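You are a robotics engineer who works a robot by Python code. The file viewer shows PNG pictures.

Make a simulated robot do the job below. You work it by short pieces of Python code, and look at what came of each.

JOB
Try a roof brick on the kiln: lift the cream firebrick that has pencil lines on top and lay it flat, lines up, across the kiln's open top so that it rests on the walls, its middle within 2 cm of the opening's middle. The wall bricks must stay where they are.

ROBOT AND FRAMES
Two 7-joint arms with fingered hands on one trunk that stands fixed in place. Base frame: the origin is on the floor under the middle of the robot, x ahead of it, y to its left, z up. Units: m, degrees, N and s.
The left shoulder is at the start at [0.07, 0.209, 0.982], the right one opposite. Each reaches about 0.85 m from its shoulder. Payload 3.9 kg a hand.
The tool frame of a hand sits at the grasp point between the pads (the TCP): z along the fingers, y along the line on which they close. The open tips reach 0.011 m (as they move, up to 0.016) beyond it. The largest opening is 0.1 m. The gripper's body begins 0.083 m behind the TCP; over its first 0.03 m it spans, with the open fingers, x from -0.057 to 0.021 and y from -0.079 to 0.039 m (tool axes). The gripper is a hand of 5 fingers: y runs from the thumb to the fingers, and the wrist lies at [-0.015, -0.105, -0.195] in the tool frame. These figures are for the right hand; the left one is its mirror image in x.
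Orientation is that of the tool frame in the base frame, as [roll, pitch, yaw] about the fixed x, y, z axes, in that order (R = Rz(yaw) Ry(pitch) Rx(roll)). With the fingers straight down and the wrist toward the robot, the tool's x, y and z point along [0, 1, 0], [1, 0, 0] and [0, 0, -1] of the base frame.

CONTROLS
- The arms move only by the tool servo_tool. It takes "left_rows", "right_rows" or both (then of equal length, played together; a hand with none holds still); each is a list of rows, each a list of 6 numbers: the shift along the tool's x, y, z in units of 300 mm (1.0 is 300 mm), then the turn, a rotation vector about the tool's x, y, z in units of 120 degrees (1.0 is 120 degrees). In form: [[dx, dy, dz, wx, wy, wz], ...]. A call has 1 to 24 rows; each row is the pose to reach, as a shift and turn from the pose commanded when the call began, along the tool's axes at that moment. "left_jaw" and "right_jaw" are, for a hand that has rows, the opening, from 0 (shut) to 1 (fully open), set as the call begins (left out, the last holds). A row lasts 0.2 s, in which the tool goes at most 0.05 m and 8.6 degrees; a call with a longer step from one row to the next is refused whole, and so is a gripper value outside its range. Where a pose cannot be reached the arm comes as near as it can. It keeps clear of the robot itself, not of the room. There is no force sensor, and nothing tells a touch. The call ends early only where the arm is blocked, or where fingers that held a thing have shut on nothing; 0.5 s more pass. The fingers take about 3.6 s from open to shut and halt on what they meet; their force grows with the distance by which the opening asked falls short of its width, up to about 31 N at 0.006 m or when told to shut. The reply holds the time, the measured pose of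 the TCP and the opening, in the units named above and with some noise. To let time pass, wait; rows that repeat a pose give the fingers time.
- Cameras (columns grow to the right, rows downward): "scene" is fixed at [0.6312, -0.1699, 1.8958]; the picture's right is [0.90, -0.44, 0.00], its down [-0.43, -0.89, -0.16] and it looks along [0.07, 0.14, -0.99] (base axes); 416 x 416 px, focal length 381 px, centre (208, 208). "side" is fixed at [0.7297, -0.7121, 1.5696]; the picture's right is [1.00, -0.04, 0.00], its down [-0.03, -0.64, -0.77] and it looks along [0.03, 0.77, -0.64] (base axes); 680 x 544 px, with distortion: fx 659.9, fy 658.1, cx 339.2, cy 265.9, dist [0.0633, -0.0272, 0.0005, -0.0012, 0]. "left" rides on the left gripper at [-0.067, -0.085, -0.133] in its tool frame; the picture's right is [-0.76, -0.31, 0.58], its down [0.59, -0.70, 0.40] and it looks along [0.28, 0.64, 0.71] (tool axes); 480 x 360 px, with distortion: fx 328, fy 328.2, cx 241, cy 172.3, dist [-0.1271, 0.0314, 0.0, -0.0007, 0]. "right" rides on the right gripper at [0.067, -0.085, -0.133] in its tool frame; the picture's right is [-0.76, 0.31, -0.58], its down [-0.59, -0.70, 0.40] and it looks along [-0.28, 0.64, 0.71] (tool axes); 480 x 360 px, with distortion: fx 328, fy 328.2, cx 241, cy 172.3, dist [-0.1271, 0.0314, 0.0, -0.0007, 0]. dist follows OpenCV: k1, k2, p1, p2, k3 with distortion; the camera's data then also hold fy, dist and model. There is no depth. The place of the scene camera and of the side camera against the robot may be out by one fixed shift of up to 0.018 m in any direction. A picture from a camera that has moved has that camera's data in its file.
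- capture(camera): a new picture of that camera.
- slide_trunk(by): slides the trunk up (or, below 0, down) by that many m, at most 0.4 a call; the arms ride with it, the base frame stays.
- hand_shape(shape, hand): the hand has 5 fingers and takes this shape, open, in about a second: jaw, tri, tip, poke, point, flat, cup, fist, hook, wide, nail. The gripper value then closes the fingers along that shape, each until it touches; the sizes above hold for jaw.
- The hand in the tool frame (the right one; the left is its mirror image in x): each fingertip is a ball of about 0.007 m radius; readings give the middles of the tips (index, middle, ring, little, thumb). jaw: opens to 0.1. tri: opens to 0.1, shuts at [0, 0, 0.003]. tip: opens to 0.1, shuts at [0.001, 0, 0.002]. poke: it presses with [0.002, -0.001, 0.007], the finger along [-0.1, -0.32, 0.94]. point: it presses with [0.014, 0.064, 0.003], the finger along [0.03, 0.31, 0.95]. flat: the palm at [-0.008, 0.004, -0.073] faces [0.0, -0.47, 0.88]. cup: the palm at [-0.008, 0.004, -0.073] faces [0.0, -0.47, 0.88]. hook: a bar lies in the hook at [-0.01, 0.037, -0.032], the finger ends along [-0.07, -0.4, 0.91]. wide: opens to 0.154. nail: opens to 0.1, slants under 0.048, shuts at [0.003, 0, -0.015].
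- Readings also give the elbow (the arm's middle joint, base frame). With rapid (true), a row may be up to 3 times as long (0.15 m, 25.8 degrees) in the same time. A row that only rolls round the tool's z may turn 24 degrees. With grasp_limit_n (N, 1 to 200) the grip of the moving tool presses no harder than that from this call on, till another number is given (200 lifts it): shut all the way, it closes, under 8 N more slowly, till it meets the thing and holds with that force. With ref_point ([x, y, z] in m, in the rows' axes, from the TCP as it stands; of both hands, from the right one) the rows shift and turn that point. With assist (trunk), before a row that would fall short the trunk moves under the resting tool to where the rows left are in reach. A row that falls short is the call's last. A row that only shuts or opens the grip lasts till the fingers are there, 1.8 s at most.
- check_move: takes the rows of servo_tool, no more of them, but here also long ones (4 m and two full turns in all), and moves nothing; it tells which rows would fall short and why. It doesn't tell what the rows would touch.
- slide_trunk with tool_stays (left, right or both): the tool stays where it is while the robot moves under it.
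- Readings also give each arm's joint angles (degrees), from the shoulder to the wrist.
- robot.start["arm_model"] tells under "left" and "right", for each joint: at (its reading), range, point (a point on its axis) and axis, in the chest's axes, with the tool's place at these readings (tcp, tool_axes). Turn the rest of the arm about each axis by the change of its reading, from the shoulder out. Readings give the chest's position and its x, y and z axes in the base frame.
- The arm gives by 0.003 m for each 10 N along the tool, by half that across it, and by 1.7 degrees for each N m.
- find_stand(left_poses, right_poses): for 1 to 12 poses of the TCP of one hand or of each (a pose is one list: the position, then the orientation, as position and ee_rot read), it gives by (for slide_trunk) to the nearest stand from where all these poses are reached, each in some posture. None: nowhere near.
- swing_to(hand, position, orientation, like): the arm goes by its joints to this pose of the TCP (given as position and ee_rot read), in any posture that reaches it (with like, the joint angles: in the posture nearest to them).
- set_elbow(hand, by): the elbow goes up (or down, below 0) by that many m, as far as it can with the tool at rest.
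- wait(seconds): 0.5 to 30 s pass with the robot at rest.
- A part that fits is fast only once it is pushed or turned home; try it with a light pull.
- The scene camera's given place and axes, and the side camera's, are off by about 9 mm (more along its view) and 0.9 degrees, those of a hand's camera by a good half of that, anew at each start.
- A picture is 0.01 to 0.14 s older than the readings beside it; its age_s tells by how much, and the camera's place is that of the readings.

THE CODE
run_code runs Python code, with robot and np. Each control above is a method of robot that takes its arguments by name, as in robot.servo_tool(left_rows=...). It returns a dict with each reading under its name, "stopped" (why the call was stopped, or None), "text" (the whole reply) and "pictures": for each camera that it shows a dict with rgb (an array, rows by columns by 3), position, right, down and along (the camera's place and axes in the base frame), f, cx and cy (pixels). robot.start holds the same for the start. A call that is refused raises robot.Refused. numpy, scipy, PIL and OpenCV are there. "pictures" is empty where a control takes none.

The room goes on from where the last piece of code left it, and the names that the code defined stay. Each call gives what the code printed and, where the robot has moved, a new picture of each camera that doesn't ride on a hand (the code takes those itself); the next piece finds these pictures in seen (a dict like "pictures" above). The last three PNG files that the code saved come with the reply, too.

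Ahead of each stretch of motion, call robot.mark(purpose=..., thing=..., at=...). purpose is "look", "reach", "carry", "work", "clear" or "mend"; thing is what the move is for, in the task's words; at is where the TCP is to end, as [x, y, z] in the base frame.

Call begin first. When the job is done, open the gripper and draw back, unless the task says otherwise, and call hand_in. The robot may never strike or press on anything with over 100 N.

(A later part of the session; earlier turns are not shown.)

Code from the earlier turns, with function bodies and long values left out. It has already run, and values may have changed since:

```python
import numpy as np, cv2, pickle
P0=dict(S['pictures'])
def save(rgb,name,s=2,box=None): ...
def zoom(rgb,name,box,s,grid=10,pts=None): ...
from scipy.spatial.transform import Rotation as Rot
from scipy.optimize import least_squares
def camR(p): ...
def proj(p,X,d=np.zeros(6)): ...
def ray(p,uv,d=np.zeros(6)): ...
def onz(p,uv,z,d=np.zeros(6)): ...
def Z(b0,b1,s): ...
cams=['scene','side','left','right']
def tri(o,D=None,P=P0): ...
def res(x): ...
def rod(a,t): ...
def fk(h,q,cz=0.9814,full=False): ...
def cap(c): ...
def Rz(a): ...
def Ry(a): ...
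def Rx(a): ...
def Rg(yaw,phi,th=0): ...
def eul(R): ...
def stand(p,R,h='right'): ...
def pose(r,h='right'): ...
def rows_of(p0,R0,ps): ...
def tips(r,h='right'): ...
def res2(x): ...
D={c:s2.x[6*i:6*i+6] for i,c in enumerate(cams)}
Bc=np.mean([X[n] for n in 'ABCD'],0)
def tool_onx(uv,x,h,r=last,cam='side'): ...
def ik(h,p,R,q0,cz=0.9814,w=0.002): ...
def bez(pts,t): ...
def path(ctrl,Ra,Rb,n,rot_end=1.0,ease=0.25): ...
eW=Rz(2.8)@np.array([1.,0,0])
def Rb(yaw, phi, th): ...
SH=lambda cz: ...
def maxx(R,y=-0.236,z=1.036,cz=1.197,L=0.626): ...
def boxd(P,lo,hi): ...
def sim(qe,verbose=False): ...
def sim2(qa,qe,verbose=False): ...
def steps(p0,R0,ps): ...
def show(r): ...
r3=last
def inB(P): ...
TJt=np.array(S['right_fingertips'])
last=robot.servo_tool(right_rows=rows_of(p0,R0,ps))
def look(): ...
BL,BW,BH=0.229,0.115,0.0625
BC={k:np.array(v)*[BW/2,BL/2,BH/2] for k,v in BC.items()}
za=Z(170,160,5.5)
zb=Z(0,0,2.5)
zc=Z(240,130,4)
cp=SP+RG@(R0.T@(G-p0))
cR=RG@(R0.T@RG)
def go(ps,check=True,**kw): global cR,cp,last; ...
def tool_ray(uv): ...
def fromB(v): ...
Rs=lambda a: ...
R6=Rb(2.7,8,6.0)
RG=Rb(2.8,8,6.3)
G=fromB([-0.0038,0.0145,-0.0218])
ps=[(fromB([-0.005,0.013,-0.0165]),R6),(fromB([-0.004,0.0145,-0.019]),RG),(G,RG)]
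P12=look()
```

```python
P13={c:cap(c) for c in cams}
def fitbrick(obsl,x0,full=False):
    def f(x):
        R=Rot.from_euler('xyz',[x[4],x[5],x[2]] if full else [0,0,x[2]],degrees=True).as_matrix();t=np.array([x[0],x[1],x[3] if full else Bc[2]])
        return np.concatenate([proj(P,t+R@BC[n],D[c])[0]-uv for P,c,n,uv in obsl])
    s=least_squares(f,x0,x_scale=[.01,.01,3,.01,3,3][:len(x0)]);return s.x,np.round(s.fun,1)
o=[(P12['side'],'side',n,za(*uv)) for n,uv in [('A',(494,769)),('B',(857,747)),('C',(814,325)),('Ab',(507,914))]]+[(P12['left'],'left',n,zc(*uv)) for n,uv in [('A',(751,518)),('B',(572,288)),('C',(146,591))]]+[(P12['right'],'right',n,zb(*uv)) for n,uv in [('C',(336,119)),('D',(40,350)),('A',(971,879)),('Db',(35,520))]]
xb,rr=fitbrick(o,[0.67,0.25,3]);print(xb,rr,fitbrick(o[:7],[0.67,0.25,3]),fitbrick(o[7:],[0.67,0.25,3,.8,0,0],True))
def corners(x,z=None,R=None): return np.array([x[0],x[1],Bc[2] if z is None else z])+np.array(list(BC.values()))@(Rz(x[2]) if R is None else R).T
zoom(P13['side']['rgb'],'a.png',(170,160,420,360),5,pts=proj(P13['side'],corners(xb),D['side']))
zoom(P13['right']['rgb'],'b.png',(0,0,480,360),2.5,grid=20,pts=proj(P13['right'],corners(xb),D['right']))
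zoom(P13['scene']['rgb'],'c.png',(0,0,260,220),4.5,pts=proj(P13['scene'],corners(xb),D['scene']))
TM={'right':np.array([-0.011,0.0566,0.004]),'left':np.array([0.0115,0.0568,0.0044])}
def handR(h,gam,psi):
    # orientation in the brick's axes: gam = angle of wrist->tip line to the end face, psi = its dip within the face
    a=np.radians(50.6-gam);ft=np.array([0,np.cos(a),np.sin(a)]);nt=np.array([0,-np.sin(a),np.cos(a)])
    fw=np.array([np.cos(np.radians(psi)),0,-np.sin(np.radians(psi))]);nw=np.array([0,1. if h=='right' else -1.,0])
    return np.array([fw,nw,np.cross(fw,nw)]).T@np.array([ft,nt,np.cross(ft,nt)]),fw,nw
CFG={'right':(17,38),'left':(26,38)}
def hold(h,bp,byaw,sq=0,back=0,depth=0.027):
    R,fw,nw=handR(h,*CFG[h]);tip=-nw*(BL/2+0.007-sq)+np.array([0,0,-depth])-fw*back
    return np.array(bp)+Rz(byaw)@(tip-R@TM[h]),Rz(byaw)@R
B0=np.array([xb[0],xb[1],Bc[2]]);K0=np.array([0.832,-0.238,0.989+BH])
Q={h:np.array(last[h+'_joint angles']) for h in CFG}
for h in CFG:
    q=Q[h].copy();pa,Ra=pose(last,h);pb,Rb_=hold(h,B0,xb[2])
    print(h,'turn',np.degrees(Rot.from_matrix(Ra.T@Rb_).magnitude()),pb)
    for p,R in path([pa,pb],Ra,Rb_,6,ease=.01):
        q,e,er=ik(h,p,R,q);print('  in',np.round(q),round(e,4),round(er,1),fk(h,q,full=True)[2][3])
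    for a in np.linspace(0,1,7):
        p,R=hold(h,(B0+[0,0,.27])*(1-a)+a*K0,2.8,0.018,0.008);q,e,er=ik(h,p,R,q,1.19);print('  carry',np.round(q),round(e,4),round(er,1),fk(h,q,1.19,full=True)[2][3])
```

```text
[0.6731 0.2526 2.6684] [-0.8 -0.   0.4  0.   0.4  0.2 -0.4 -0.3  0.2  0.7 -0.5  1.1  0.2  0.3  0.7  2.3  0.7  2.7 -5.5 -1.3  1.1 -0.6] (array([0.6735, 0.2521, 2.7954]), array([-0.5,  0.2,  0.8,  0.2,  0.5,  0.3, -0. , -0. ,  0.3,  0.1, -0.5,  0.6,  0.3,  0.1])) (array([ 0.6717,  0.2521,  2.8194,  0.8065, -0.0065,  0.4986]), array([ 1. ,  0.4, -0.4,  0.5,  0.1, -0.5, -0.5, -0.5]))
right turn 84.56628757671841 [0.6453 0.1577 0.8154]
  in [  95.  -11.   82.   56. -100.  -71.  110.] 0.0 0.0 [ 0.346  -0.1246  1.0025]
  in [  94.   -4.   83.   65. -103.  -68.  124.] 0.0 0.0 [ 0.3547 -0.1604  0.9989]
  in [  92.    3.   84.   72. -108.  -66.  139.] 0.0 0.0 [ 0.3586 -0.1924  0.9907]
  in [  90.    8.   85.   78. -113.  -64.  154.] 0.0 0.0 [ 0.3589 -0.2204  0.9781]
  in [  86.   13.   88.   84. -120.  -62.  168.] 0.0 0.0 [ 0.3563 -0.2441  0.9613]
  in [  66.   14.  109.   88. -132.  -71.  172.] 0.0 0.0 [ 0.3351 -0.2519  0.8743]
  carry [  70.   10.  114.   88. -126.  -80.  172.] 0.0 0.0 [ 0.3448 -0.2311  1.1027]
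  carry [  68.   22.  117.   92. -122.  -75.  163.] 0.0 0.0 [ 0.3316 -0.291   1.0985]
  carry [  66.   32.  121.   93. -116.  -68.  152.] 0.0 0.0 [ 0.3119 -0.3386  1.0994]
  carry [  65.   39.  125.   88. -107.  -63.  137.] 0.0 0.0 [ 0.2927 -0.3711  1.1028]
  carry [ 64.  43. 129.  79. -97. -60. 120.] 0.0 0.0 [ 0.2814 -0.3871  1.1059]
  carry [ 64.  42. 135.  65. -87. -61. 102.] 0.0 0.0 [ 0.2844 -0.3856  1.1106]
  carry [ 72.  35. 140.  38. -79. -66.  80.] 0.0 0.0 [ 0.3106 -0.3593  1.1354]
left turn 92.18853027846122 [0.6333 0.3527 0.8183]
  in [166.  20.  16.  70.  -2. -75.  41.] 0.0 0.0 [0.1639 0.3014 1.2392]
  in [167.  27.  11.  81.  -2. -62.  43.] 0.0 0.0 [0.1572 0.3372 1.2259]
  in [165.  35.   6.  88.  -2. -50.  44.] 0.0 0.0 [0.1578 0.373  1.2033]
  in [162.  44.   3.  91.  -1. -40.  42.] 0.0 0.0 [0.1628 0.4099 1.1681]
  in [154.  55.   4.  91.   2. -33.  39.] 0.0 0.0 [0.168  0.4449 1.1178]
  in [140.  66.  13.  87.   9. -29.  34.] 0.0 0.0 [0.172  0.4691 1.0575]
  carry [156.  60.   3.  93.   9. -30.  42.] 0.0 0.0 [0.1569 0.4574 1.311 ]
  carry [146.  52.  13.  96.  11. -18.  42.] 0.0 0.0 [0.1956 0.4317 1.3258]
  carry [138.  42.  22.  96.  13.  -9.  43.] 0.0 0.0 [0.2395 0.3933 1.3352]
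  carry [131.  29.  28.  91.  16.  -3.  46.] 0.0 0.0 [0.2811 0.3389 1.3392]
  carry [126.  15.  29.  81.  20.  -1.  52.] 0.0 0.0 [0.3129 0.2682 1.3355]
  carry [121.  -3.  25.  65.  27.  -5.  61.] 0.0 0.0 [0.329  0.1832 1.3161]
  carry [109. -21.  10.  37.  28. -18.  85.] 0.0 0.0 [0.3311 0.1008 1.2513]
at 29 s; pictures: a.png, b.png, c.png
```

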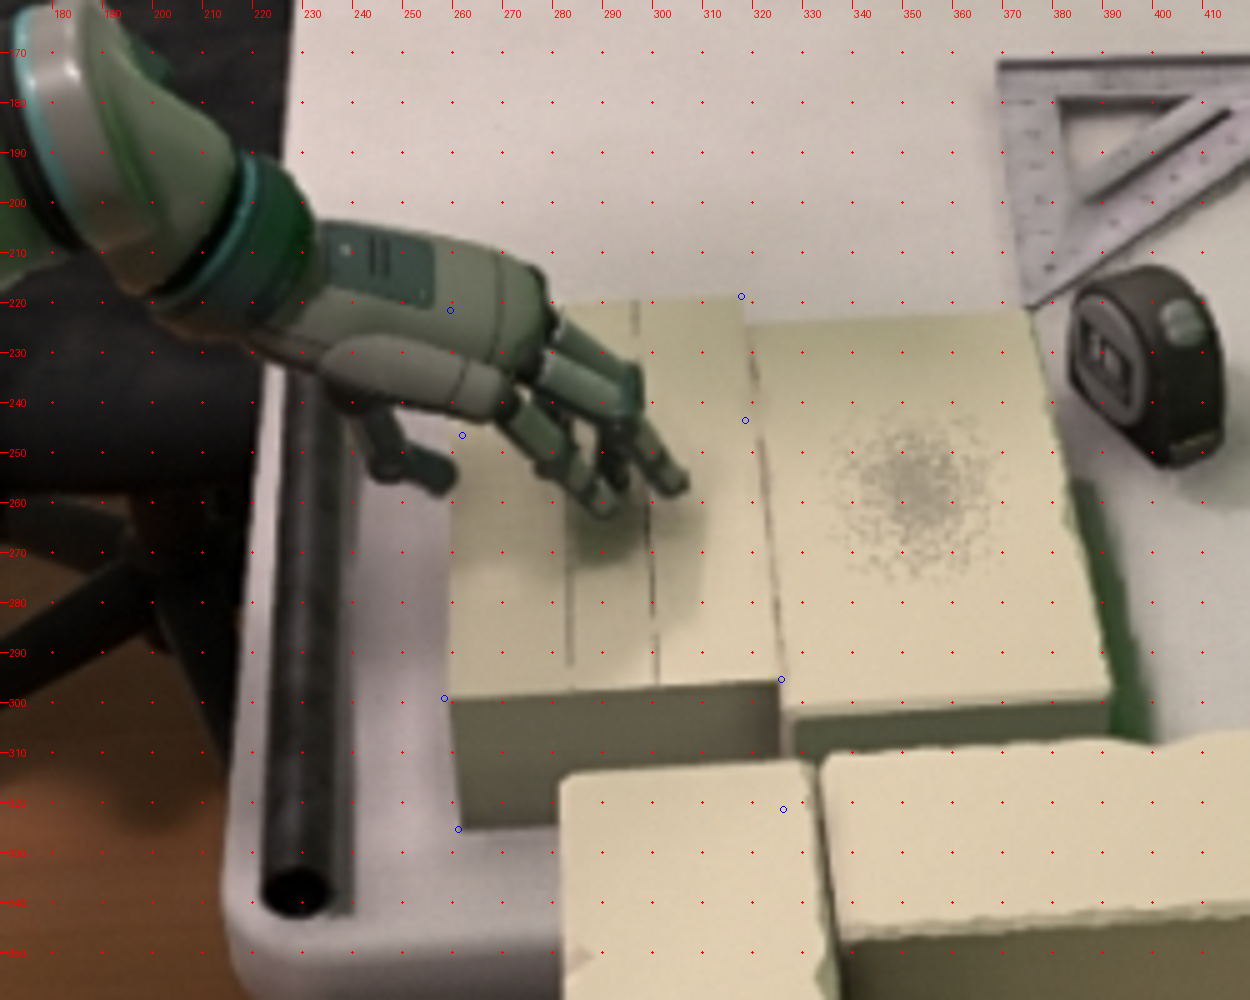

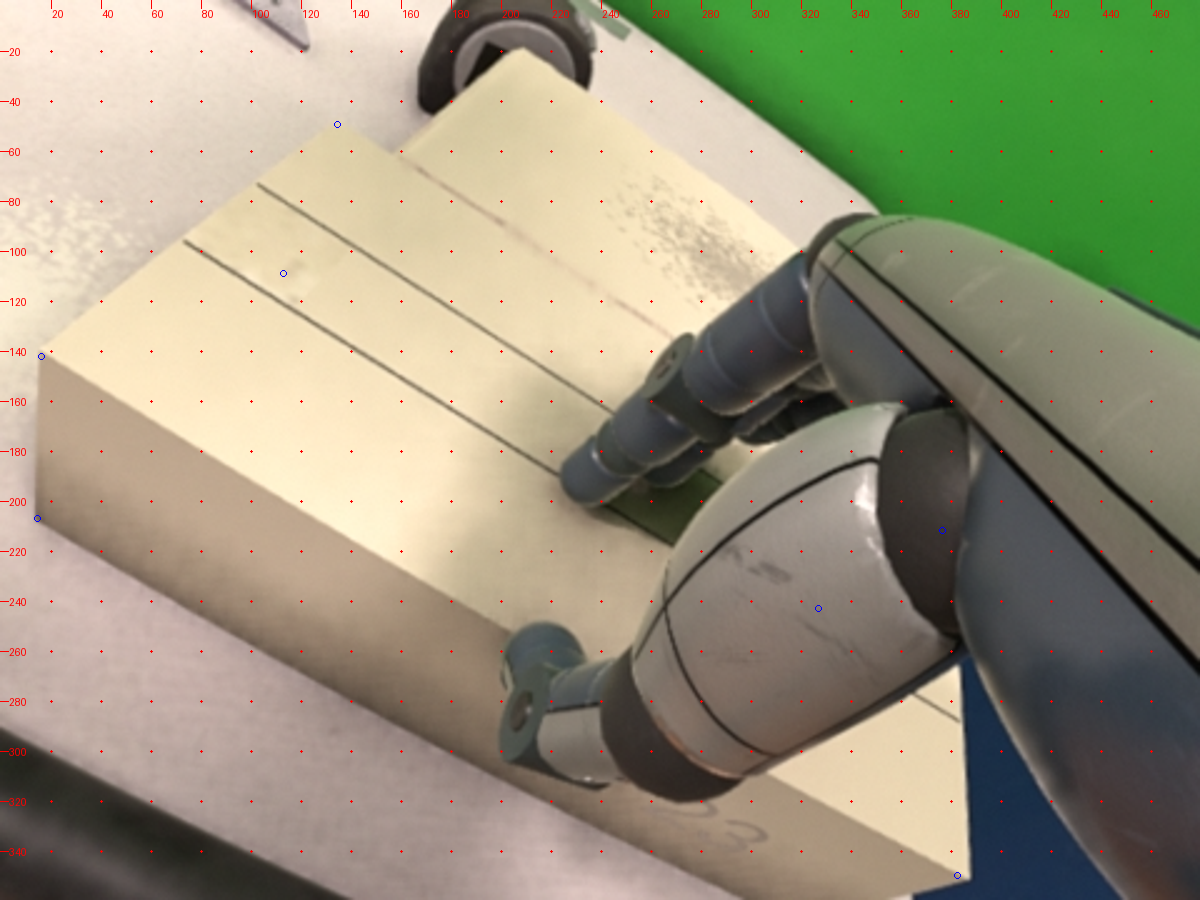

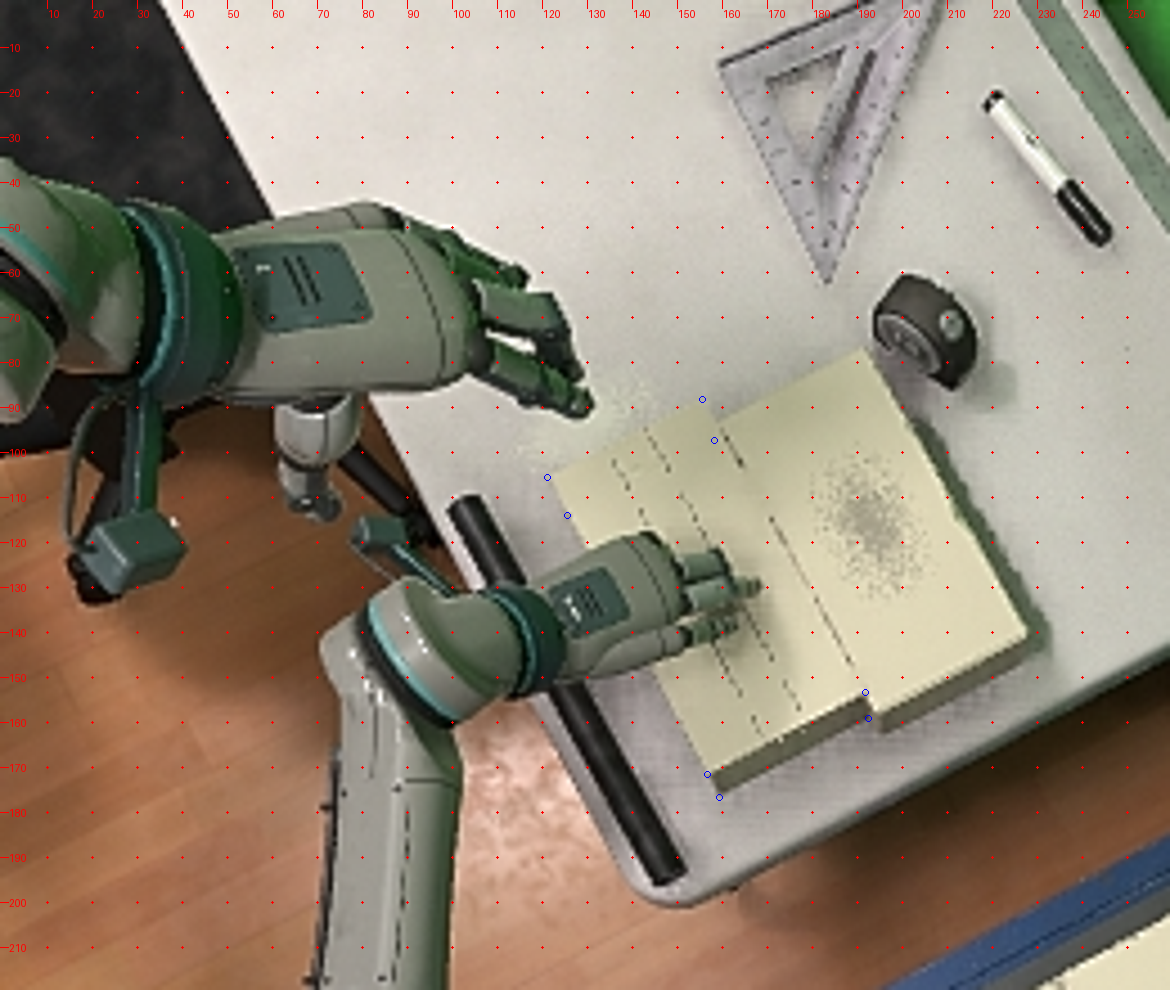

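```python
def ik3(h,p,R,q0,q3,cz):
    def f(q):
        a,B=fk(h,q,cz);return np.r_[(a-p)*100,Rot.from_matrix(R.T@B).as_rotvec()*20,(q[2]-q3)*0.1]
    s=least_squares(f,q0);return s.x,np.linalg.norm(s.fun[:6])
seed={'right':np.array([70,10,110,88,-126,-80,172.]),'left':np.array([90,60,80,90,-70,-70,80.])}
for h,cfgs in [('right',[(17,38),(22,35),(10,40)]),('left',[(26,38),(34,34)])]:
  for cfg in cfgs:
    CFG[h]=cfg;print(h,cfg)
    for nm,bp,cz in [('pick',B0,.9814),('up',B0+[0,0,.05],.9814),('mid',(B0+[0,0,.27]+K0)/2,1.19),('place',K0,1.19)]:
        p,R=hold(h,bp,2.8,0.018,0.008);q=seed[h].copy();o=[]
        for q3 in [130,110,90,70,50]:
            q,e=ik3(h,p,R,q,q3,cz);o.append(str(np.round(q).astype(int).tolist())+('!' if e>.01 else ''))
        print('  ',nm,*o)
```

```text
right (17, 38)
   pick [48, 1, 130, 87, -144, -80, 158] [65, 11, 110, 87, -133, -73, 173] [83, 14, 90, 87, -126, -63, 184] [100, 11, 70, 87, -121, -52, 196] [117, 1, 50, 87, -119, -37, 210]
   up [55, 1, 130, 88, -137, -86, 161] [72, 11, 110, 88, -126, -77, 174] [90, 14, 90, 88, -118, -66, 184] [107, 11, 70, 88, -112, -52, 192] [124, 1, 50, 88, -108, -35, 202]
   mid [61, 37, 130, 88, -109, -66, 136] [75, 43, 110, 88, -104, -55, 140] [90, 45, 90, 88, -100, -45, 143] [105, 43, 70, 88, -96, -34, 146] [118, 37, 50, 88, -91, -22, 147]
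   place [75, 38, 130, 38, -71, -63, 79] [81, 41, 110, 38, -56, -57, 76] [89, 41, 90, 38, -40, -52, 72] [96, 40, 70, 38, -22, -48, 65] [103, 38, 50, 38, -1, -45, 58]
right (22, 35)
   pick [46, 5, 130, 90, -144, -72, 152] [63, 15, 110, 90, -137, -64, 168] [81, 18, 90, 90, -133, -55, 182] [98, 15, 70, 90, -131, -45, 197] [115, 5, 50, 90, -135, -33, 218]
   up [52, 5, 130, 91, -137, -78, 156] [70, 15, 110, 91, -129, -69, 170] [88, 18, 90, 91, -124, -58, 181] [105, 15, 70, 91, -122, -46, 193] [123, 5, 50, 91, -125, -31, 211]
   mid [59, 40, 130, 89, -105, -57, 127] [73, 46, 110, 89, -101, -46, 131] [88, 48, 90, 89, -97, -36, 133] [103, 46, 70, 89, -93, -26, 135] [117, 40, 50, 89, -87, -14, 135]
   place [76, 36, 130, 31, -60, -64, 68] [81, 39, 110, 31, -44, -59, 64] [87, 39, 90, 31, -26, -56, 60] [93, 39, 70, 31, -7, -53, 54] [99, 36, 50, 31, 13, -52, 48]
right (10, 40)
   pick [50, -4, 130, 82, -146, -89, 163] [67, 5, 110, 82, -132, -84, 178] [84, 9, 90, 82, -121, -74, 188] [102, 5, 70, 82, -112, -61, 197] [119, -4, 50, 82, -104, -44, 205]
   up [57, -4, 130, 83, -139, -96, 166] [74, 6, 110, 83, -124, -87, 179] [91, 9, 90, 83, -113, -76, 188] [109, 6, 70, 83, -104, -61, 194] [126, -4, 50, 83, -94, -42, 198]
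   mid [62, 33, 130, 88, -114, -76, 146] [76, 39, 110, 88, -109, -65, 151] [91, 41, 90, 88, -104, -55, 154] [106, 39, 70, 88, -100, -44, 158] [120, 33, 50, 88, -95, -32, 160]
   place [73, 39, 130, 46, -85, -62, 93] [81, 42, 110, 46, -72, -55, 92] [90, 43, 90, 46, -59, -48, 88] [99, 42, 70, 46, -43, -42, 83] [106, 39, 50, 46, -22, -38, 74]
left (26, 38)
   pick [46, 80, 130, 92, -54, -42, 82] [63, 81, 110, 92, -50, -39, 79] [81, 82, 90, 92, -46, -36, 76] [99, 81, 70, 92, -41, -34, 72] [117, 80, 50, 92, -35, -32, 67]
   up [53, 81, 130, 93, -55, -48, 89] [70, 82, 110, 93, -52, -45, 87] [88, 83, 90, 93, -49, -43, 84] [107, 82, 70, 93, -45, -41, 82] [124, 81, 50, 93, -41, -39, 78]
   mid [60, 43, 130, 91, -103, -59, 132] [74, 48, 110, 91, -98, -48, 135] [89, 50, 90, 91, -95, -38, 137] [104, 48, 70, 91, -91, -28, 138] [118, 43, 50, 91, -84, -17, 136]
   place [74, -8, 130, 37, -125, -50, 129] [80, -4, 110, 37, -111, -44, 134] [88, -3, 90, 37, -96, -37, 136] [95, -4, 70, 37, -78, -30, 136] [102, -8, 50, 37, -54, -23, 129]
left (34, 34)
   pick [44, 78, 130, 85, -33, -45, 60] [61, 80, 110, 85, -26, -43, 55] [78, 80, 90, 85, -20, -41, 51] [96, 80, 70, 85, -14, -40, 46] [112, 78, 50, 85, -6, -39, 40]
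   up [50, 80, 130, 87, -36, -50, 68] [67, 81, 110, 87, -31, -47, 65] [85, 82, 90, 87, -26, -46, 62] [103, 81, 70, 87, -22, -44, 58] [120, 80, 50, 87, -15, -42, 54]
   mid [57, 46, 130, 89, -92, -47, 114] [71, 51, 110, 89, -86, -37, 114] [86, 53, 90, 89, -79, -27, 112] [101, 51, 70, 89, -68, -18, 105] [115, 46, 50, 89, -33, -9, 76]
   place [70, -3, 130, 42, -116, -42, 115] [77, 1, 110, 42, -103, -35, 119] [85, 3, 90, 42, -88, -27, 121] [94, 1, 70, 42, -68, -19, 116] [101, -3, 50, 42, -30, -12, 95]
at 29 s; pictures: none, as the robot has not moved
```

```python
CFG={'right':(17,38),'left':(27,38)}
B0=np.array([0.673,0.2523,0.804]);BY=2.8
C={'right':pose(last,'right'),'left':pose(last,'left')}
print(last['left_position'],last['left_ee_rot'])
C['left']=pose(r3,'left')
HJ=np.vstack([TJt,[[0.009,0.042,-0.036],[-0.011,0.057,-0.039],[-0.029,0.045,-0.039],[-0.046,0.036,-0.053],[0.012,0.03,-0.08],[-0.046,0.017,-0.08],[-0.046,-0.03,-0.10],[0,-0.048,-0.05],[0,-0.02,0.003],[0.006,0.02,0.004]]])
def clear(h,p,R):
    H=(HJ*([-1,1,1] if h=='left' else 1))@R.T+p;Hb=(H-B0)@Rz(BY)
    pipe=np.hypot(inB(H)[:,0]+0.08,inB(H)[:,2]+0.047).min()-0.013
    return np.round([boxd(Hb,[-BW/2,-BL/2,-1],[BW/2,BL/2,0]),boxd(Hb,[BW/2,-BL/2-.018,-1],[.18,BL/2,0]),H[:,2].min()-0.742,pipe],3)
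n=17
pr,Rr=hold('right',B0,BY,-0.022,0,0.025);plf,Rlf=hold('left',B0,BY,-0.022,0,0.025)
a,Ra=C['right']
PR=[(a+[-0.002,0,0.008],Ra),(a+[-0.004,-0.002,0.022],Ra)]+path([a+[-0.004,-0.002,0.022],a+[0,-0.04,0.065],pr+[0,-0.015,0.075],pr],Ra,Rr,n-2,0.97,0.2)
a,Ra=C['left']
PL=path([a,a+[0,0.12,-0.08],plf+[0,0.03,0.12],plf],Ra,Rlf,n,0.92,0.22)
print(steps(*C['right'],PR),steps(*C['left'],PL))
for x,y in zip(PR,PL): print(x[0],clear('right',*x),y[0],clear('left',*y))
def chk(PL,PR):
    c=robot.check_move(left_rows=rows_of(*C['left'],PL),right_rows=rows_of(*C['right'],PR));return c['text']
print(chk(PL,PR))
way=[B0,B0+[0,0,.05]]+[(B0+[0,0,.05])*(1-t)+t*(K0-[0,0,.205]) for t in (.25,.5,.75,.9,1)]
print(chk(PL+[hold('left',b,BY,.018,.008) for b in way],PR+[hold('right',b,BY,.018,.008) for b in way]))
print(onz(P0['scene'],(10,99),0.48,D['scene']),onz(P0['side'],(160,185),0.68,D['side']))
```

```text
[0.5867, 0.1998, 1.196] [179.9, 0.0, 90.0]
(np.float64(0.014282856857085711), np.float64(7.258754320056384)) (np.float64(0.03293130812585379), np.float64(7.560477020920238))
[0.6291 0.2518 0.8167] [0.009 0.047 0.065 0.04 ] [0.5881 0.2047 1.1928] [0.385 0.395 0.447 0.421]
[0.6271 0.2498 0.8307] [0.023 0.055 0.079 0.053] [0.5883 0.2155 1.1851] [0.377 0.387 0.439 0.414]
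[0.6273 0.2483 0.8324] [0.025 0.056 0.081 0.055] [0.5891 0.2327 1.1714] [0.361 0.372 0.423 0.4  ]
[0.6278 0.2434 0.8372] [0.029 0.058 0.087 0.061] [0.5911 0.2553 1.1506] [0.338 0.349 0.4   0.38 ]
[0.6289 0.2347 0.8446] [0.037 0.061 0.095 0.069] [0.594  0.2776 1.1266] [0.309 0.32  0.371 0.355]
[0.6304 0.2234 0.8522] [0.04  0.064 0.102 0.079] [0.5976 0.298  1.1009] [0.279 0.29  0.341 0.326]
[0.6322 0.2113 0.8586] [0.042 0.067 0.104 0.088] [0.6018 0.3165 1.074 ] [0.247 0.259 0.309 0.296]
[0.6341 0.1987 0.8636] [0.042 0.068 0.104 0.097] [0.6063 0.333  1.0459] [0.214 0.227 0.276 0.265]
[0.6362 0.1855 0.8671] [0.04  0.069 0.102 0.104] [0.6109 0.3475 1.0166] [0.181 0.196 0.241 0.234]
[0.6384 0.1721 0.8686] [0.037 0.068 0.099 0.11 ] [0.6156 0.3597 0.9865] [0.148 0.165 0.207 0.201]
[0.6408 0.1586 0.8674] [0.036 0.065 0.093 0.113] [0.6201 0.3696 0.9554] [0.116 0.136 0.171 0.167]
[0.6431 0.1463 0.862 ] [0.037 0.061 0.082 0.102] [0.6243 0.3768 0.9235] [0.085 0.11  0.134 0.134]
[0.645  0.1375 0.8517] [0.034 0.057 0.067 0.085] [0.6278 0.3807 0.891 ] [0.057 0.085 0.096 0.104]
[0.6461 0.134  0.8386] [0.03  0.052 0.049 0.068] [0.6303 0.381  0.8603] [0.039 0.07  0.06  0.073]
[0.6465 0.134  0.8271] [0.019 0.051 0.033 0.051] [0.6313 0.3787 0.8384] [0.032 0.062 0.038 0.055]
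[0.6466 0.1349 0.8203] [0.013 0.052 0.024 0.043] [0.6316 0.3762 0.8255] [0.021 0.06  0.025 0.045]
[0.6466 0.1354 0.8181] [0.011 0.052 0.022 0.041] [0.6316 0.3752 0.8212] [0.018 0.059 0.021 0.042]
every row is in reach
left fingertips at the last pose, as now bent (base frame): [[0.673, 0.399, 0.795], [0.666, 0.396, 0.779], [0.655, 0.399, 0.766], [0.635, 0.416, 0.762], [0.592, 0.347, 0.853]]
right fingertips at the last pose, as now bent (base frame): [[0.671, 0.128, 0.805], [0.671, 0.119, 0.785], [0.675, 0.096, 0.761], [0.644, 0.101, 0.765], [0.638, 0.145, 0.824]]
every row is in reach
left fingertips at the last pose, as now bent (base frame): [[0.828, -0.131, 0.84], [0.821, -0.134, 0.825], [0.81, -0.131, 0.812], [0.79, -0.114, 0.808], [0.747, -0.183, 0.899]]
right fingertips at the last pose, as now bent (base frame): [[0.822, -0.323, 0.85], [0.822, -0.332, 0.83], [0.826, -0.355, 0.806], [0.795, -0.35, 0.81], [0.789, -0.306, 0.869]]
[0.2277 0.7365 0.48  ] [0.3377 0.7029 0.68  ]
at 29 s; pictures: scene, side
```

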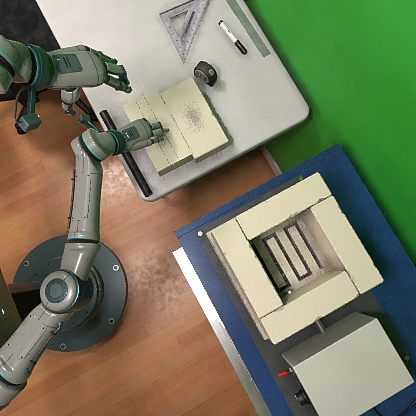

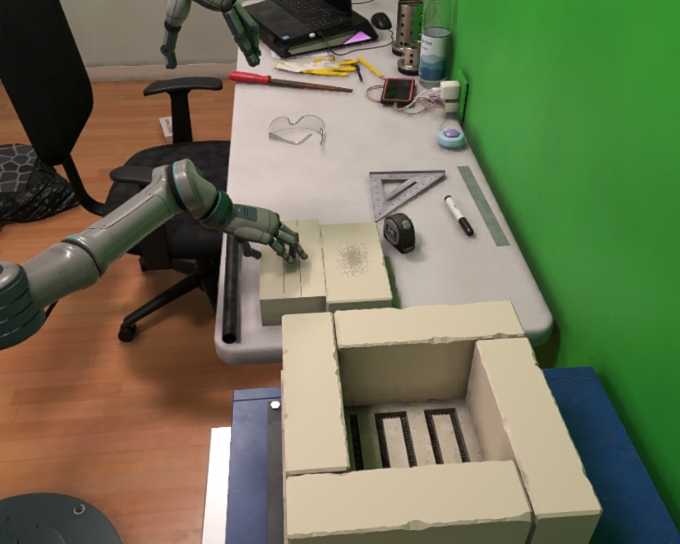

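```python
def show2(r):
    for k in r:
        if k.split('_')[-1] in('position','rot','fingertips','joint angles') or k in('stopped','time','chest position','trunk travel left (down, up)'): print(k,r[k])
    for h in C:
        p,R=pose(r,h);print(h,'err',p-C[h][0],np.degrees(Rot.from_matrix(R@C[h][1].T).as_rotvec()))
def go2(PL,PR,**kw):
    global last
    t=chk(PL,PR)
    if 'every row is in reach' not in t: print(t);return False
    last=robot.servo_tool(left_rows=rows_of(*C['left'],PL),right_rows=rows_of(*C['right'],PR),**kw)
    C['left'],C['right']=PL[-1],PR[-1];show2(last);return last['stopped'] is None
pr,Rr=hold('right',B0,BY,-0.032,0,0.024)
a,Ra=C['right']
PR=[(a+[-0.002,0,0.008],Ra),(a+[-0.004,-0.002,0.022],Ra)]+path([a+[-0.004,-0.002,0.022],a+[0,-0.04,0.065],pr+[0,-0.012,0.07],pr],Ra,Rr,n-2,0.97,0.14)
robot.mark(purpose="mend",thing="cream firebrick with pencil lines",at=[float(v) for v in hold('right',B0,BY)[0]])
if go2(PL,PR):
    last=robot.hand_shape(shape='jaw',hand='right');show2(last)
def look2(box=(130,130,430,370)):
    P={c:cap(c) for c in cams}
    zoom(P['side']['rgb'],'a.png',box,4.5,grid=20,pts=proj(P['side'],np.vstack([tips(last),tips(last,'left')]),D['side']))
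    zoom(P['right']['rgb'],'b.png',(0,0,480,360),2.5,grid=20)
    zoom(P['left']['rgb'],'c.png',(0,0,480,360),2.5,grid=20)
    return P
P14=look2();r14=last
```

```text
stopped None
time 33.1
left_position [0.6317, 0.3733, 0.8212]
left_ee_rot [-113.6, 52.0, -177.1]
left_fingertips [[-0.0057, 0.0545, -0.0004], [0.0117, 0.0568, 0.0044], [0.0279, 0.058, 0.0], [0.0431, 0.0545, -0.0209], [0.0005, -0.0578, 0.0029]]
left_joint angles [138.7, 66.9, 13.9, 83.1, 11.1, -35.0, 33.8]
right_position [0.6495, 0.1271, 0.8161]
right_ee_rot [-124.0, -51.6, 2.9]
right_fingertips [[0.0066, 0.0569, -0.0007], [-0.0108, 0.0581, 0.0044], [-0.0272, 0.0584, -0.001], [-0.0434, 0.0532, -0.0203], [-0.0002, -0.0591, 0.0022]]
right_joint angles [69.5, 20.5, 105.0, 91.3, -129.0, -67.5, 172.4]
trunk travel left (down, up) [-0.624, 0.216]
chest position [-0.001, -0.0002, 0.9819]
right err [ 0.0025  0.0017 -0.003 ] [-0.2669  0.3872 -0.2143]
left err [ 0.0001 -0.0019  0.    ] [0.  0.  0.1]
stopped None
time 34.0
left_position [0.6316, 0.3733, 0.8213]
left_ee_rot [-113.6, 52.0, -177.1]
left_fingertips [[-0.0057, 0.0545, -0.0004], [0.0117, 0.0568, 0.0044], [0.0279, 0.058, 0.0], [0.0431, 0.0545, -0.0209], [0.0005, -0.0578, 0.0029]]
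left_joint angles [138.8, 66.9, 13.9, 83.1, 11.1, -35.0, 33.9]
right_position [0.6493, 0.1273, 0.8165]
right_ee_rot [-123.8, -51.7, 2.8]
right_fingertips [[0.0061, 0.0562, -0.001], [-0.0106, 0.0566, 0.004], [-0.0266, 0.0581, -0.0004], [-0.0433, 0.0523, -0.0212], [-0.0004, -0.0572, 0.0036]]
right_joint angles [69.5, 20.5, 105.0, 91.3, -129.0, -67.5, 172.4]
trunk travel left (down, up) [-0.624, 0.216]
chest position [-0.0011, -0.0001, 0.9819]
right err [ 0.0023  0.0019 -0.0026] [-0.1381  0.2936 -0.1573]
left err [-0.     -0.0019  0.0001] [0.  0.  0.1]
at 34 s; pictures: scene, side, a.png, b.png, c.png
```

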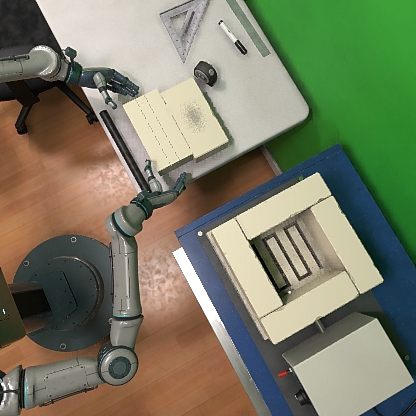

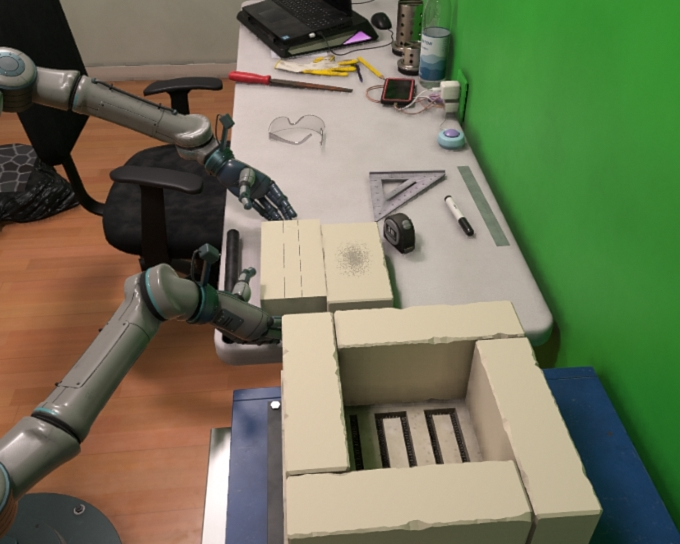

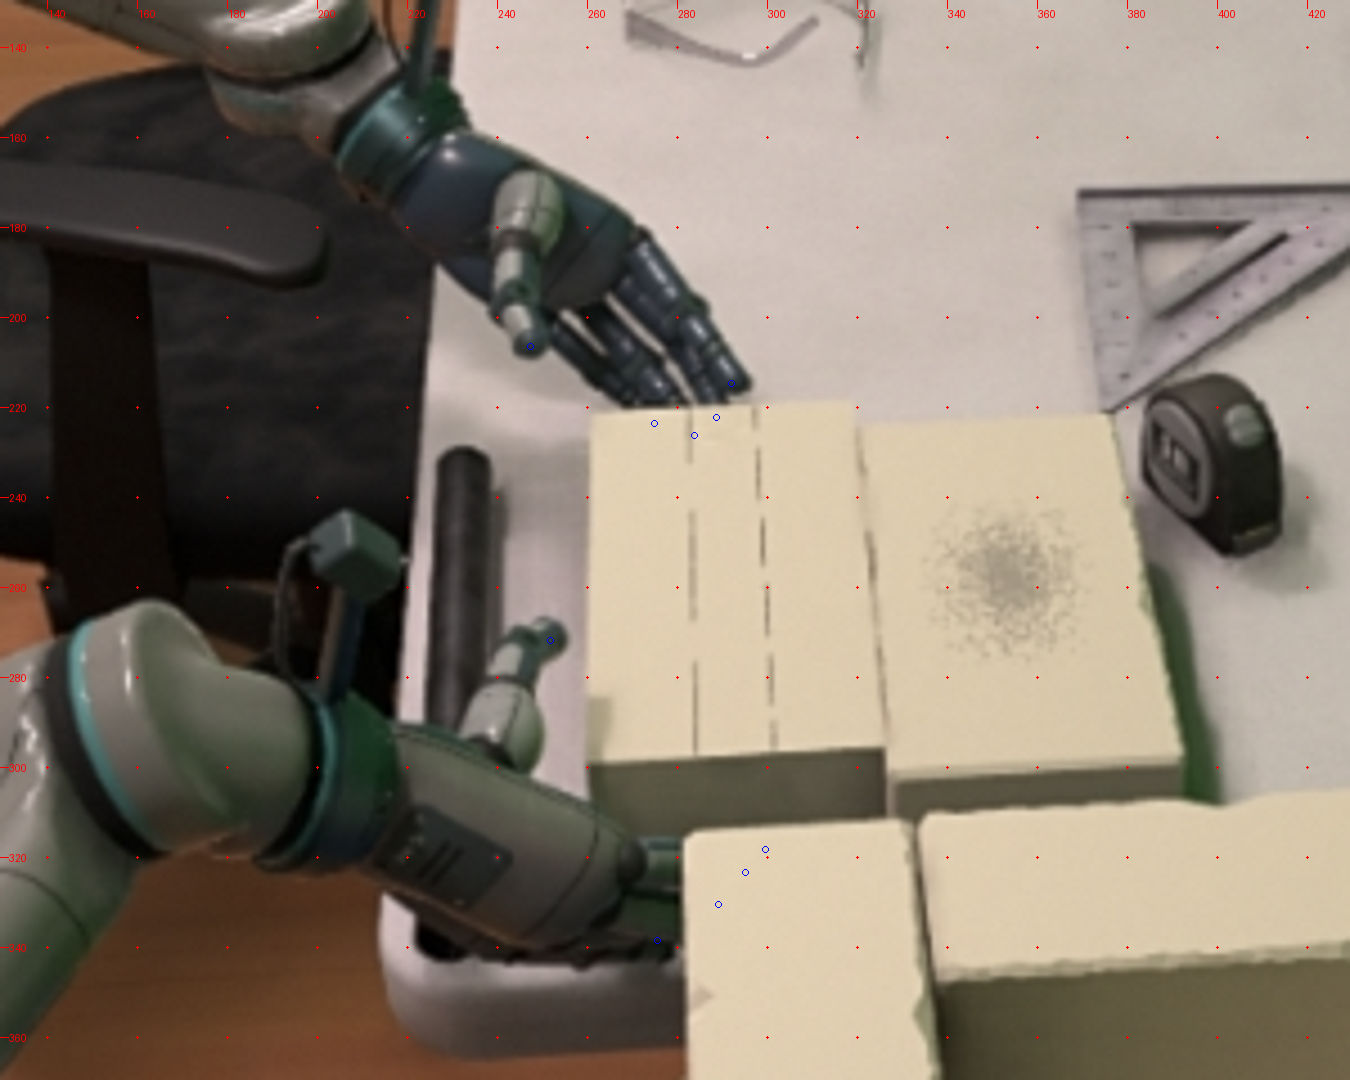

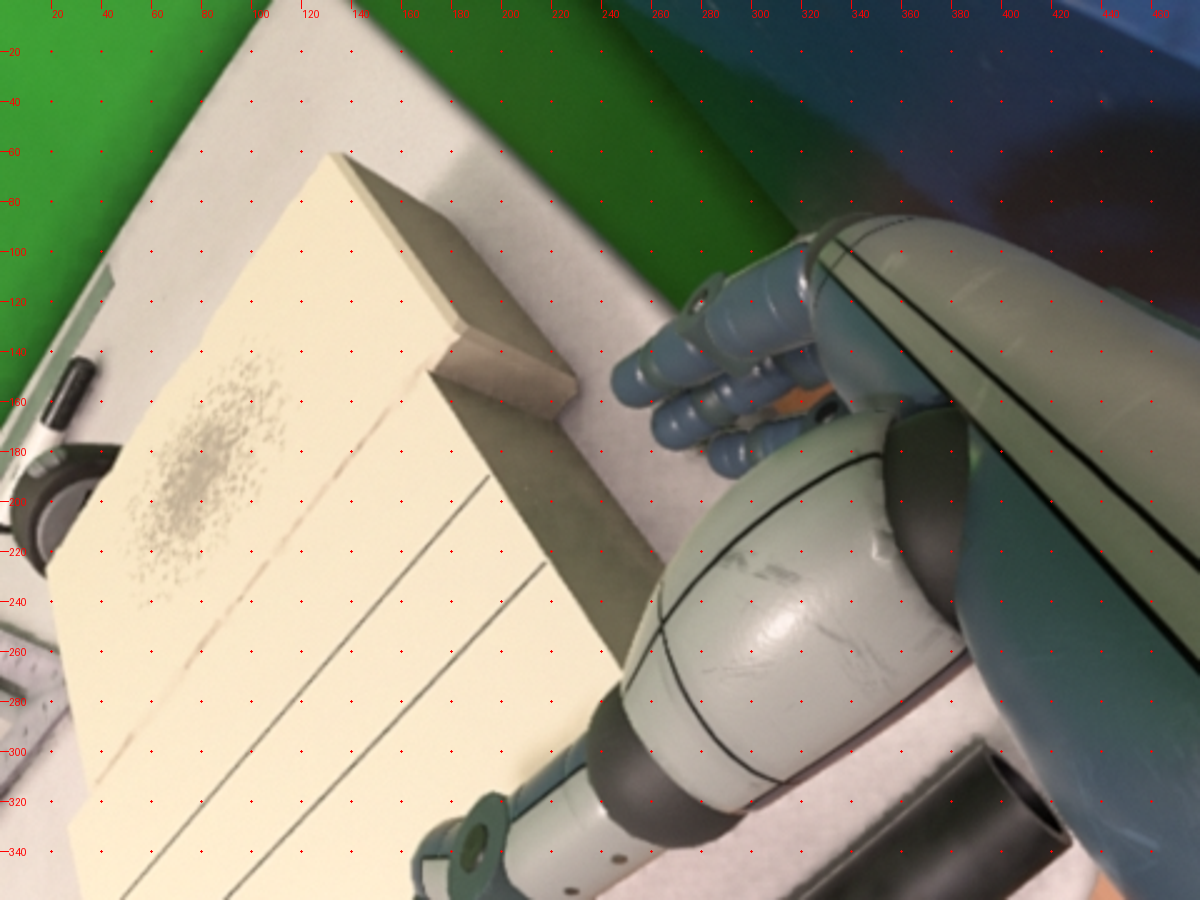

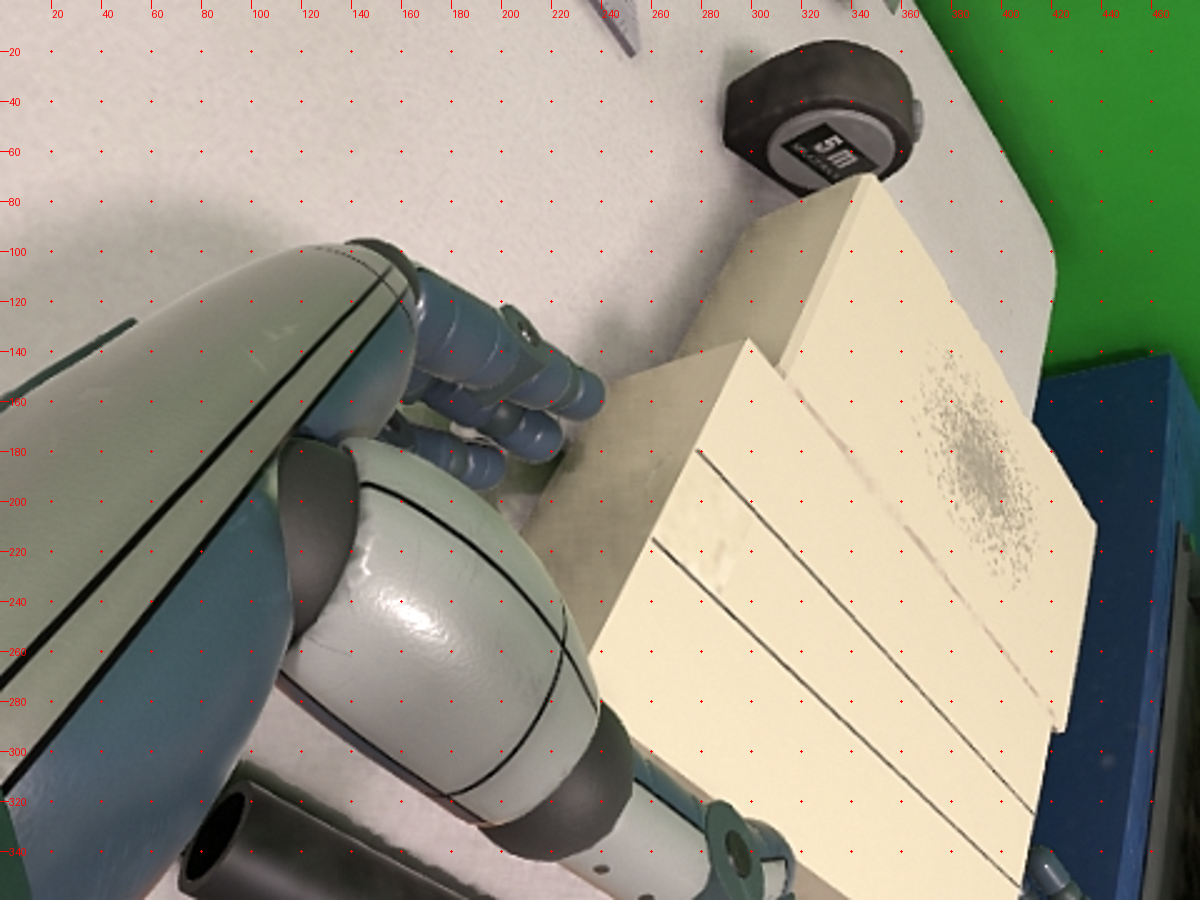

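```python
C={h:pose(last,h) for h in C}
for h in C:
    q=np.array(last[h+'_joint angles']);print(h,last[h+'_elbow'])
    for q3 in ([14,30,50,70,90,110,130,145] if h=='left' else [105,115,125,135]):
        q,e=ik3(h,*C[h],q,q3,.9814);print(np.round(q),fk(h,q,full=True)[2][3])
o=[(P14['right'],'right',n,zb(*uv)) for n,uv in [('B',(428,371)),('Bb',(556,421)),('C',(68,822))]]+[(P14['left'],'left',n,zb(*uv)) for n,uv in [('C',(749,338)),('B',(1053,730))]]
print(fitbrick(o,[0.67,0.25,3,.8,0,0],True),fitbrick(o,[0.67,0.25,3]))
z4=Z(130,130,4.5)
print(fitbrick([(P14['side'],'side',n,z4(*uv)) for n,uv in [('A',(587,763)),('B',(885,745)),('C',(853,401)),('D',(592,414))]],[0.67,0.25,3]))
def inb(P): return (P-B0)@Rz(BY)
print(inb(tips(last)),inb(tips(last,'left')),sep='\n')
```

```text
right [0.3353, -0.2843, 0.89]
[  70.   20.  105.   91. -129.  -68.  172.] [ 0.3349 -0.2816  0.8912]
[  61.   17.  115.   91. -132.  -72.  167.] [ 0.3235 -0.2689  0.856 ]
[  53.   13.  125.   91. -136.  -76.  160.] [ 0.3082 -0.2485  0.8223]
[  45.    6.  135.   91. -141.  -80.  152.] [ 0.2885 -0.2187  0.792 ]
left [0.1685, 0.4729, 1.0512]
[139.  67.  14.  83.  11. -35.  34.] [0.17   0.4712 1.0527]
[130.  74.  30.  83.  -9. -36.  48.] [0.1573 0.4822 1.0217]
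[115.  78.  50.  83. -22. -38.  57.] [0.1503 0.4868 0.9983]
[ 98.  80.  70.  83. -29. -40.  62.] [0.1467 0.4883 0.9826]
[ 81.  81.  90.  83. -34. -42.  66.] [0.1444 0.4887 0.9696]
[ 64.  80. 110.  83. -39. -44.  69.] [0.1426 0.4883 0.9566]
[ 47.  78. 130.  83. -44. -47.  73.] [0.1412 0.4868 0.9405]
[ 35.  76. 145.  83. -50. -51.  76.] [0.1406 0.4839 0.9234]
(array([ 0.6729,  0.2509,  1.612 ,  0.8029, -0.0452, -3.1179]), array([-0.1,  1. ,  0.2, -0.2,  0.2, -0.3,  0.5,  0.5,  0.4, -0.9])) (array([0.6748, 0.2508, 2.034 ]), array([ 1. , -0.1,  2.4,  1.3,  2.7, -1.5, -1.8,  0.1, -1.8, -3.7]))
(array([0.6751, 0.2532, 2.4748]), array([-0.5, -0.1,  0.5,  0.1,  0. , -0. , -0.1, -0.1]))
[[ 0.0102 -0.1558 -0.0113]
 [ 0.0023 -0.1519 -0.0263]
 [-0.0085 -0.1563 -0.0382]
 [-0.0318 -0.1704 -0.0411]
 [-0.0658 -0.0889  0.0404]]
[[ 0.0073  0.1451 -0.0089]
 [-0.0003  0.1416 -0.025 ]
 [-0.0108  0.1461 -0.0374]
 [-0.0293  0.1639 -0.0423]
 [-0.0765  0.097   0.0488]]
at 34 s; pictures: none, as the robot has not moved
```

```python
last=robot.set_elbow(hand='left',by=-0.09);show2(last);print(last['left_elbow'])
last=robot.set_elbow(hand='right',by=-0.04);show2(last);print(last['right_elbow'])
```

```text
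stopped None
time 36.1
left_position [0.6309, 0.3744, 0.8198]
left_ee_rot [-113.6, 51.8, -177.2]
left_fingertips [[-0.0057, 0.0545, -0.0004], [0.0117, 0.0568, 0.0044], [0.0279, 0.058, 0.0], [0.0431, 0.0545, -0.0209], [0.0005, -0.0578, 0.0029]]
left_joint angles [77.2, 80.8, 94.2, 83.2, -34.7, -43.0, 65.9]
right_position [0.6494, 0.1272, 0.8161]
right_ee_rot [-124.0, -51.6, 2.9]
right_fingertips [[0.0061, 0.0562, -0.001], [-0.0106, 0.0566, 0.004], [-0.0266, 0.0581, -0.0004], [-0.0433, 0.0523, -0.0212], [-0.0004, -0.0572, 0.0036]]
right_joint angles [69.6, 20.5, 104.9, 91.3, -129.0, -67.5, 172.4]
trunk travel left (down, up) [-0.624, 0.216]
chest position [-0.0011, -0.0001, 0.982]
right err [ 0.0001 -0.0001 -0.0004] [-0.1289  0.0937 -0.0568]
left err [-0.0007  0.0011 -0.0015] [-0.0099  0.1998 -0.1   ]
[0.1454, 0.4895, 0.9679]
stopped None
time 37.0
left_position [0.6314, 0.3754, 0.8214]
left_ee_rot [-113.5, 51.9, -177.1]
left_fingertips [[-0.0057, 0.0545, -0.0004], [0.0117, 0.0568, 0.0044], [0.0279, 0.058, 0.0], [0.0431, 0.0545, -0.0209], [0.0005, -0.0578, 0.0029]]
left_joint angles [77.5, 80.8, 94.0, 83.2, -34.6, -42.9, 65.8]
right_position [0.6493, 0.1271, 0.8162]
right_ee_rot [-124.0, -51.6, 2.9]
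right_fingertips [[0.0061, 0.0562, -0.001], [-0.0106, 0.0566, 0.004], [-0.0266, 0.0581, -0.0004], [-0.0433, 0.0523, -0.0212], [-0.0004, -0.0572, 0.0036]]
right_joint angles [61.0, 17.6, 115.0, 91.3, -132.0, -72.1, 166.3]
trunk travel left (down, up) [-0.624, 0.216]
chest position [-0.0012, -0.0001, 0.982]
right err [ 0.     -0.0002 -0.0003] [-0.1289  0.0937 -0.0568]
left err [-0.0002  0.0021  0.0001] [-0.0666  0.0968 -0.0787]
[0.3209, -0.2711, 0.8557]
at 37 s; pictures: scene, side
```

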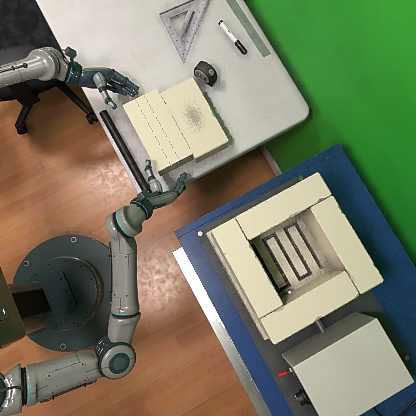

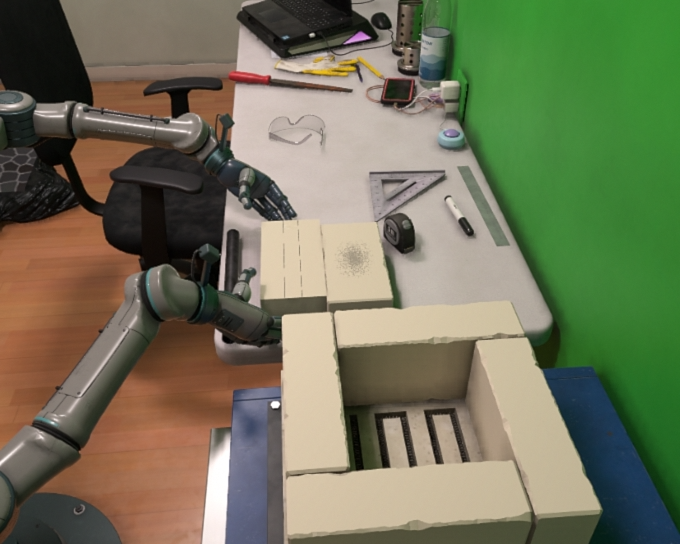

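```python
C={h:pose(last,h) for h in C}
B0=np.array([0.675,0.252,0.804]);BY=2.4
robot.mark(purpose="reach",thing="cream firebrick with pencil lines",at=[float(v) for v in hold('right',B0,BY,0.012,0.006)[0]])
seq=[(-0.016,-0.024,0),(-0.008,-0.011,0),(-0.001,-0.002,0),(0.003,0.003,0.0015),(0.007,0.007,0.0035),(0.010,0.010,0.005),(0.012,0.012,0.006)]
go2([hold('left',B0,BY,a,b) for a,_,b in seq],[hold('right',B0,BY,a,b) for _,a,b in seq])
def defl():
    for h in C: print(h,'tips',inb(tips(last,h))[:3].round(4).tolist(),'defl',(np.array(last[h+'_fingertips'])-r14[h+'_fingertips'])[:4].round(4).tolist())
defl();P15=look2()
```

```text
stopped None
time 38.9
left_position [0.6316, 0.3466, 0.8223]
left_ee_rot [-114.4, 51.9, -177.7]
left_fingertips [[-0.0055, 0.0569, -0.0011], [0.0105, 0.0622, 0.0033], [0.0281, 0.059, -0.0005], [0.0431, 0.0545, -0.0209], [0.0005, -0.0578, 0.0029]]
left_joint angles [79.6, 81.0, 91.8, 88.6, -41.9, -38.5, 71.8]
right_position [0.6441, 0.1631, 0.818]
right_ee_rot [-124.4, -51.9, 2.6]
right_fingertips [[0.0069, 0.0581, -0.0006], [-0.0108, 0.0616, 0.0021], [-0.0266, 0.0592, 0.0006], [-0.0433, 0.0523, -0.0212], [-0.0004, -0.0572, 0.0036]]
right_joint angles [62.5, 11.4, 113.0, 87.7, -134.4, -74.7, 170.7]
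trunk travel left (down, up) [-0.624, 0.216]
chest position [-0.0006, 0.0, 0.982]
right err [ 0.0025 -0.0059 -0.0017] [-0.497   0.0784 -0.43  ]
left err [ 0.0004  0.0056 -0.0006] [0.4886 0.1201 0.53  ]
right tips [[0.0072, -0.1207, -0.0099], [-0.0002, -0.1205, -0.0266], [-0.0122, -0.1204, -0.0373]] defl [[0.0008, 0.0019, 0.0004], [-0.0002, 0.005, -0.0019], [0.0, 0.0011, 0.001], [0.0, 0.0, 0.0]]
left tips [[0.0045, 0.1208, -0.0091], [-0.0002, 0.119, -0.0258], [-0.0146, 0.1211, -0.0368]] defl [[0.0002, 0.0024, -0.0007], [-0.0012, 0.0054, -0.0011], [0.0002, 0.001, -0.0005], [0.0, 0.0, 0.0]]
at 39 s; pictures: scene, side, a.png, b.png, c.png
```

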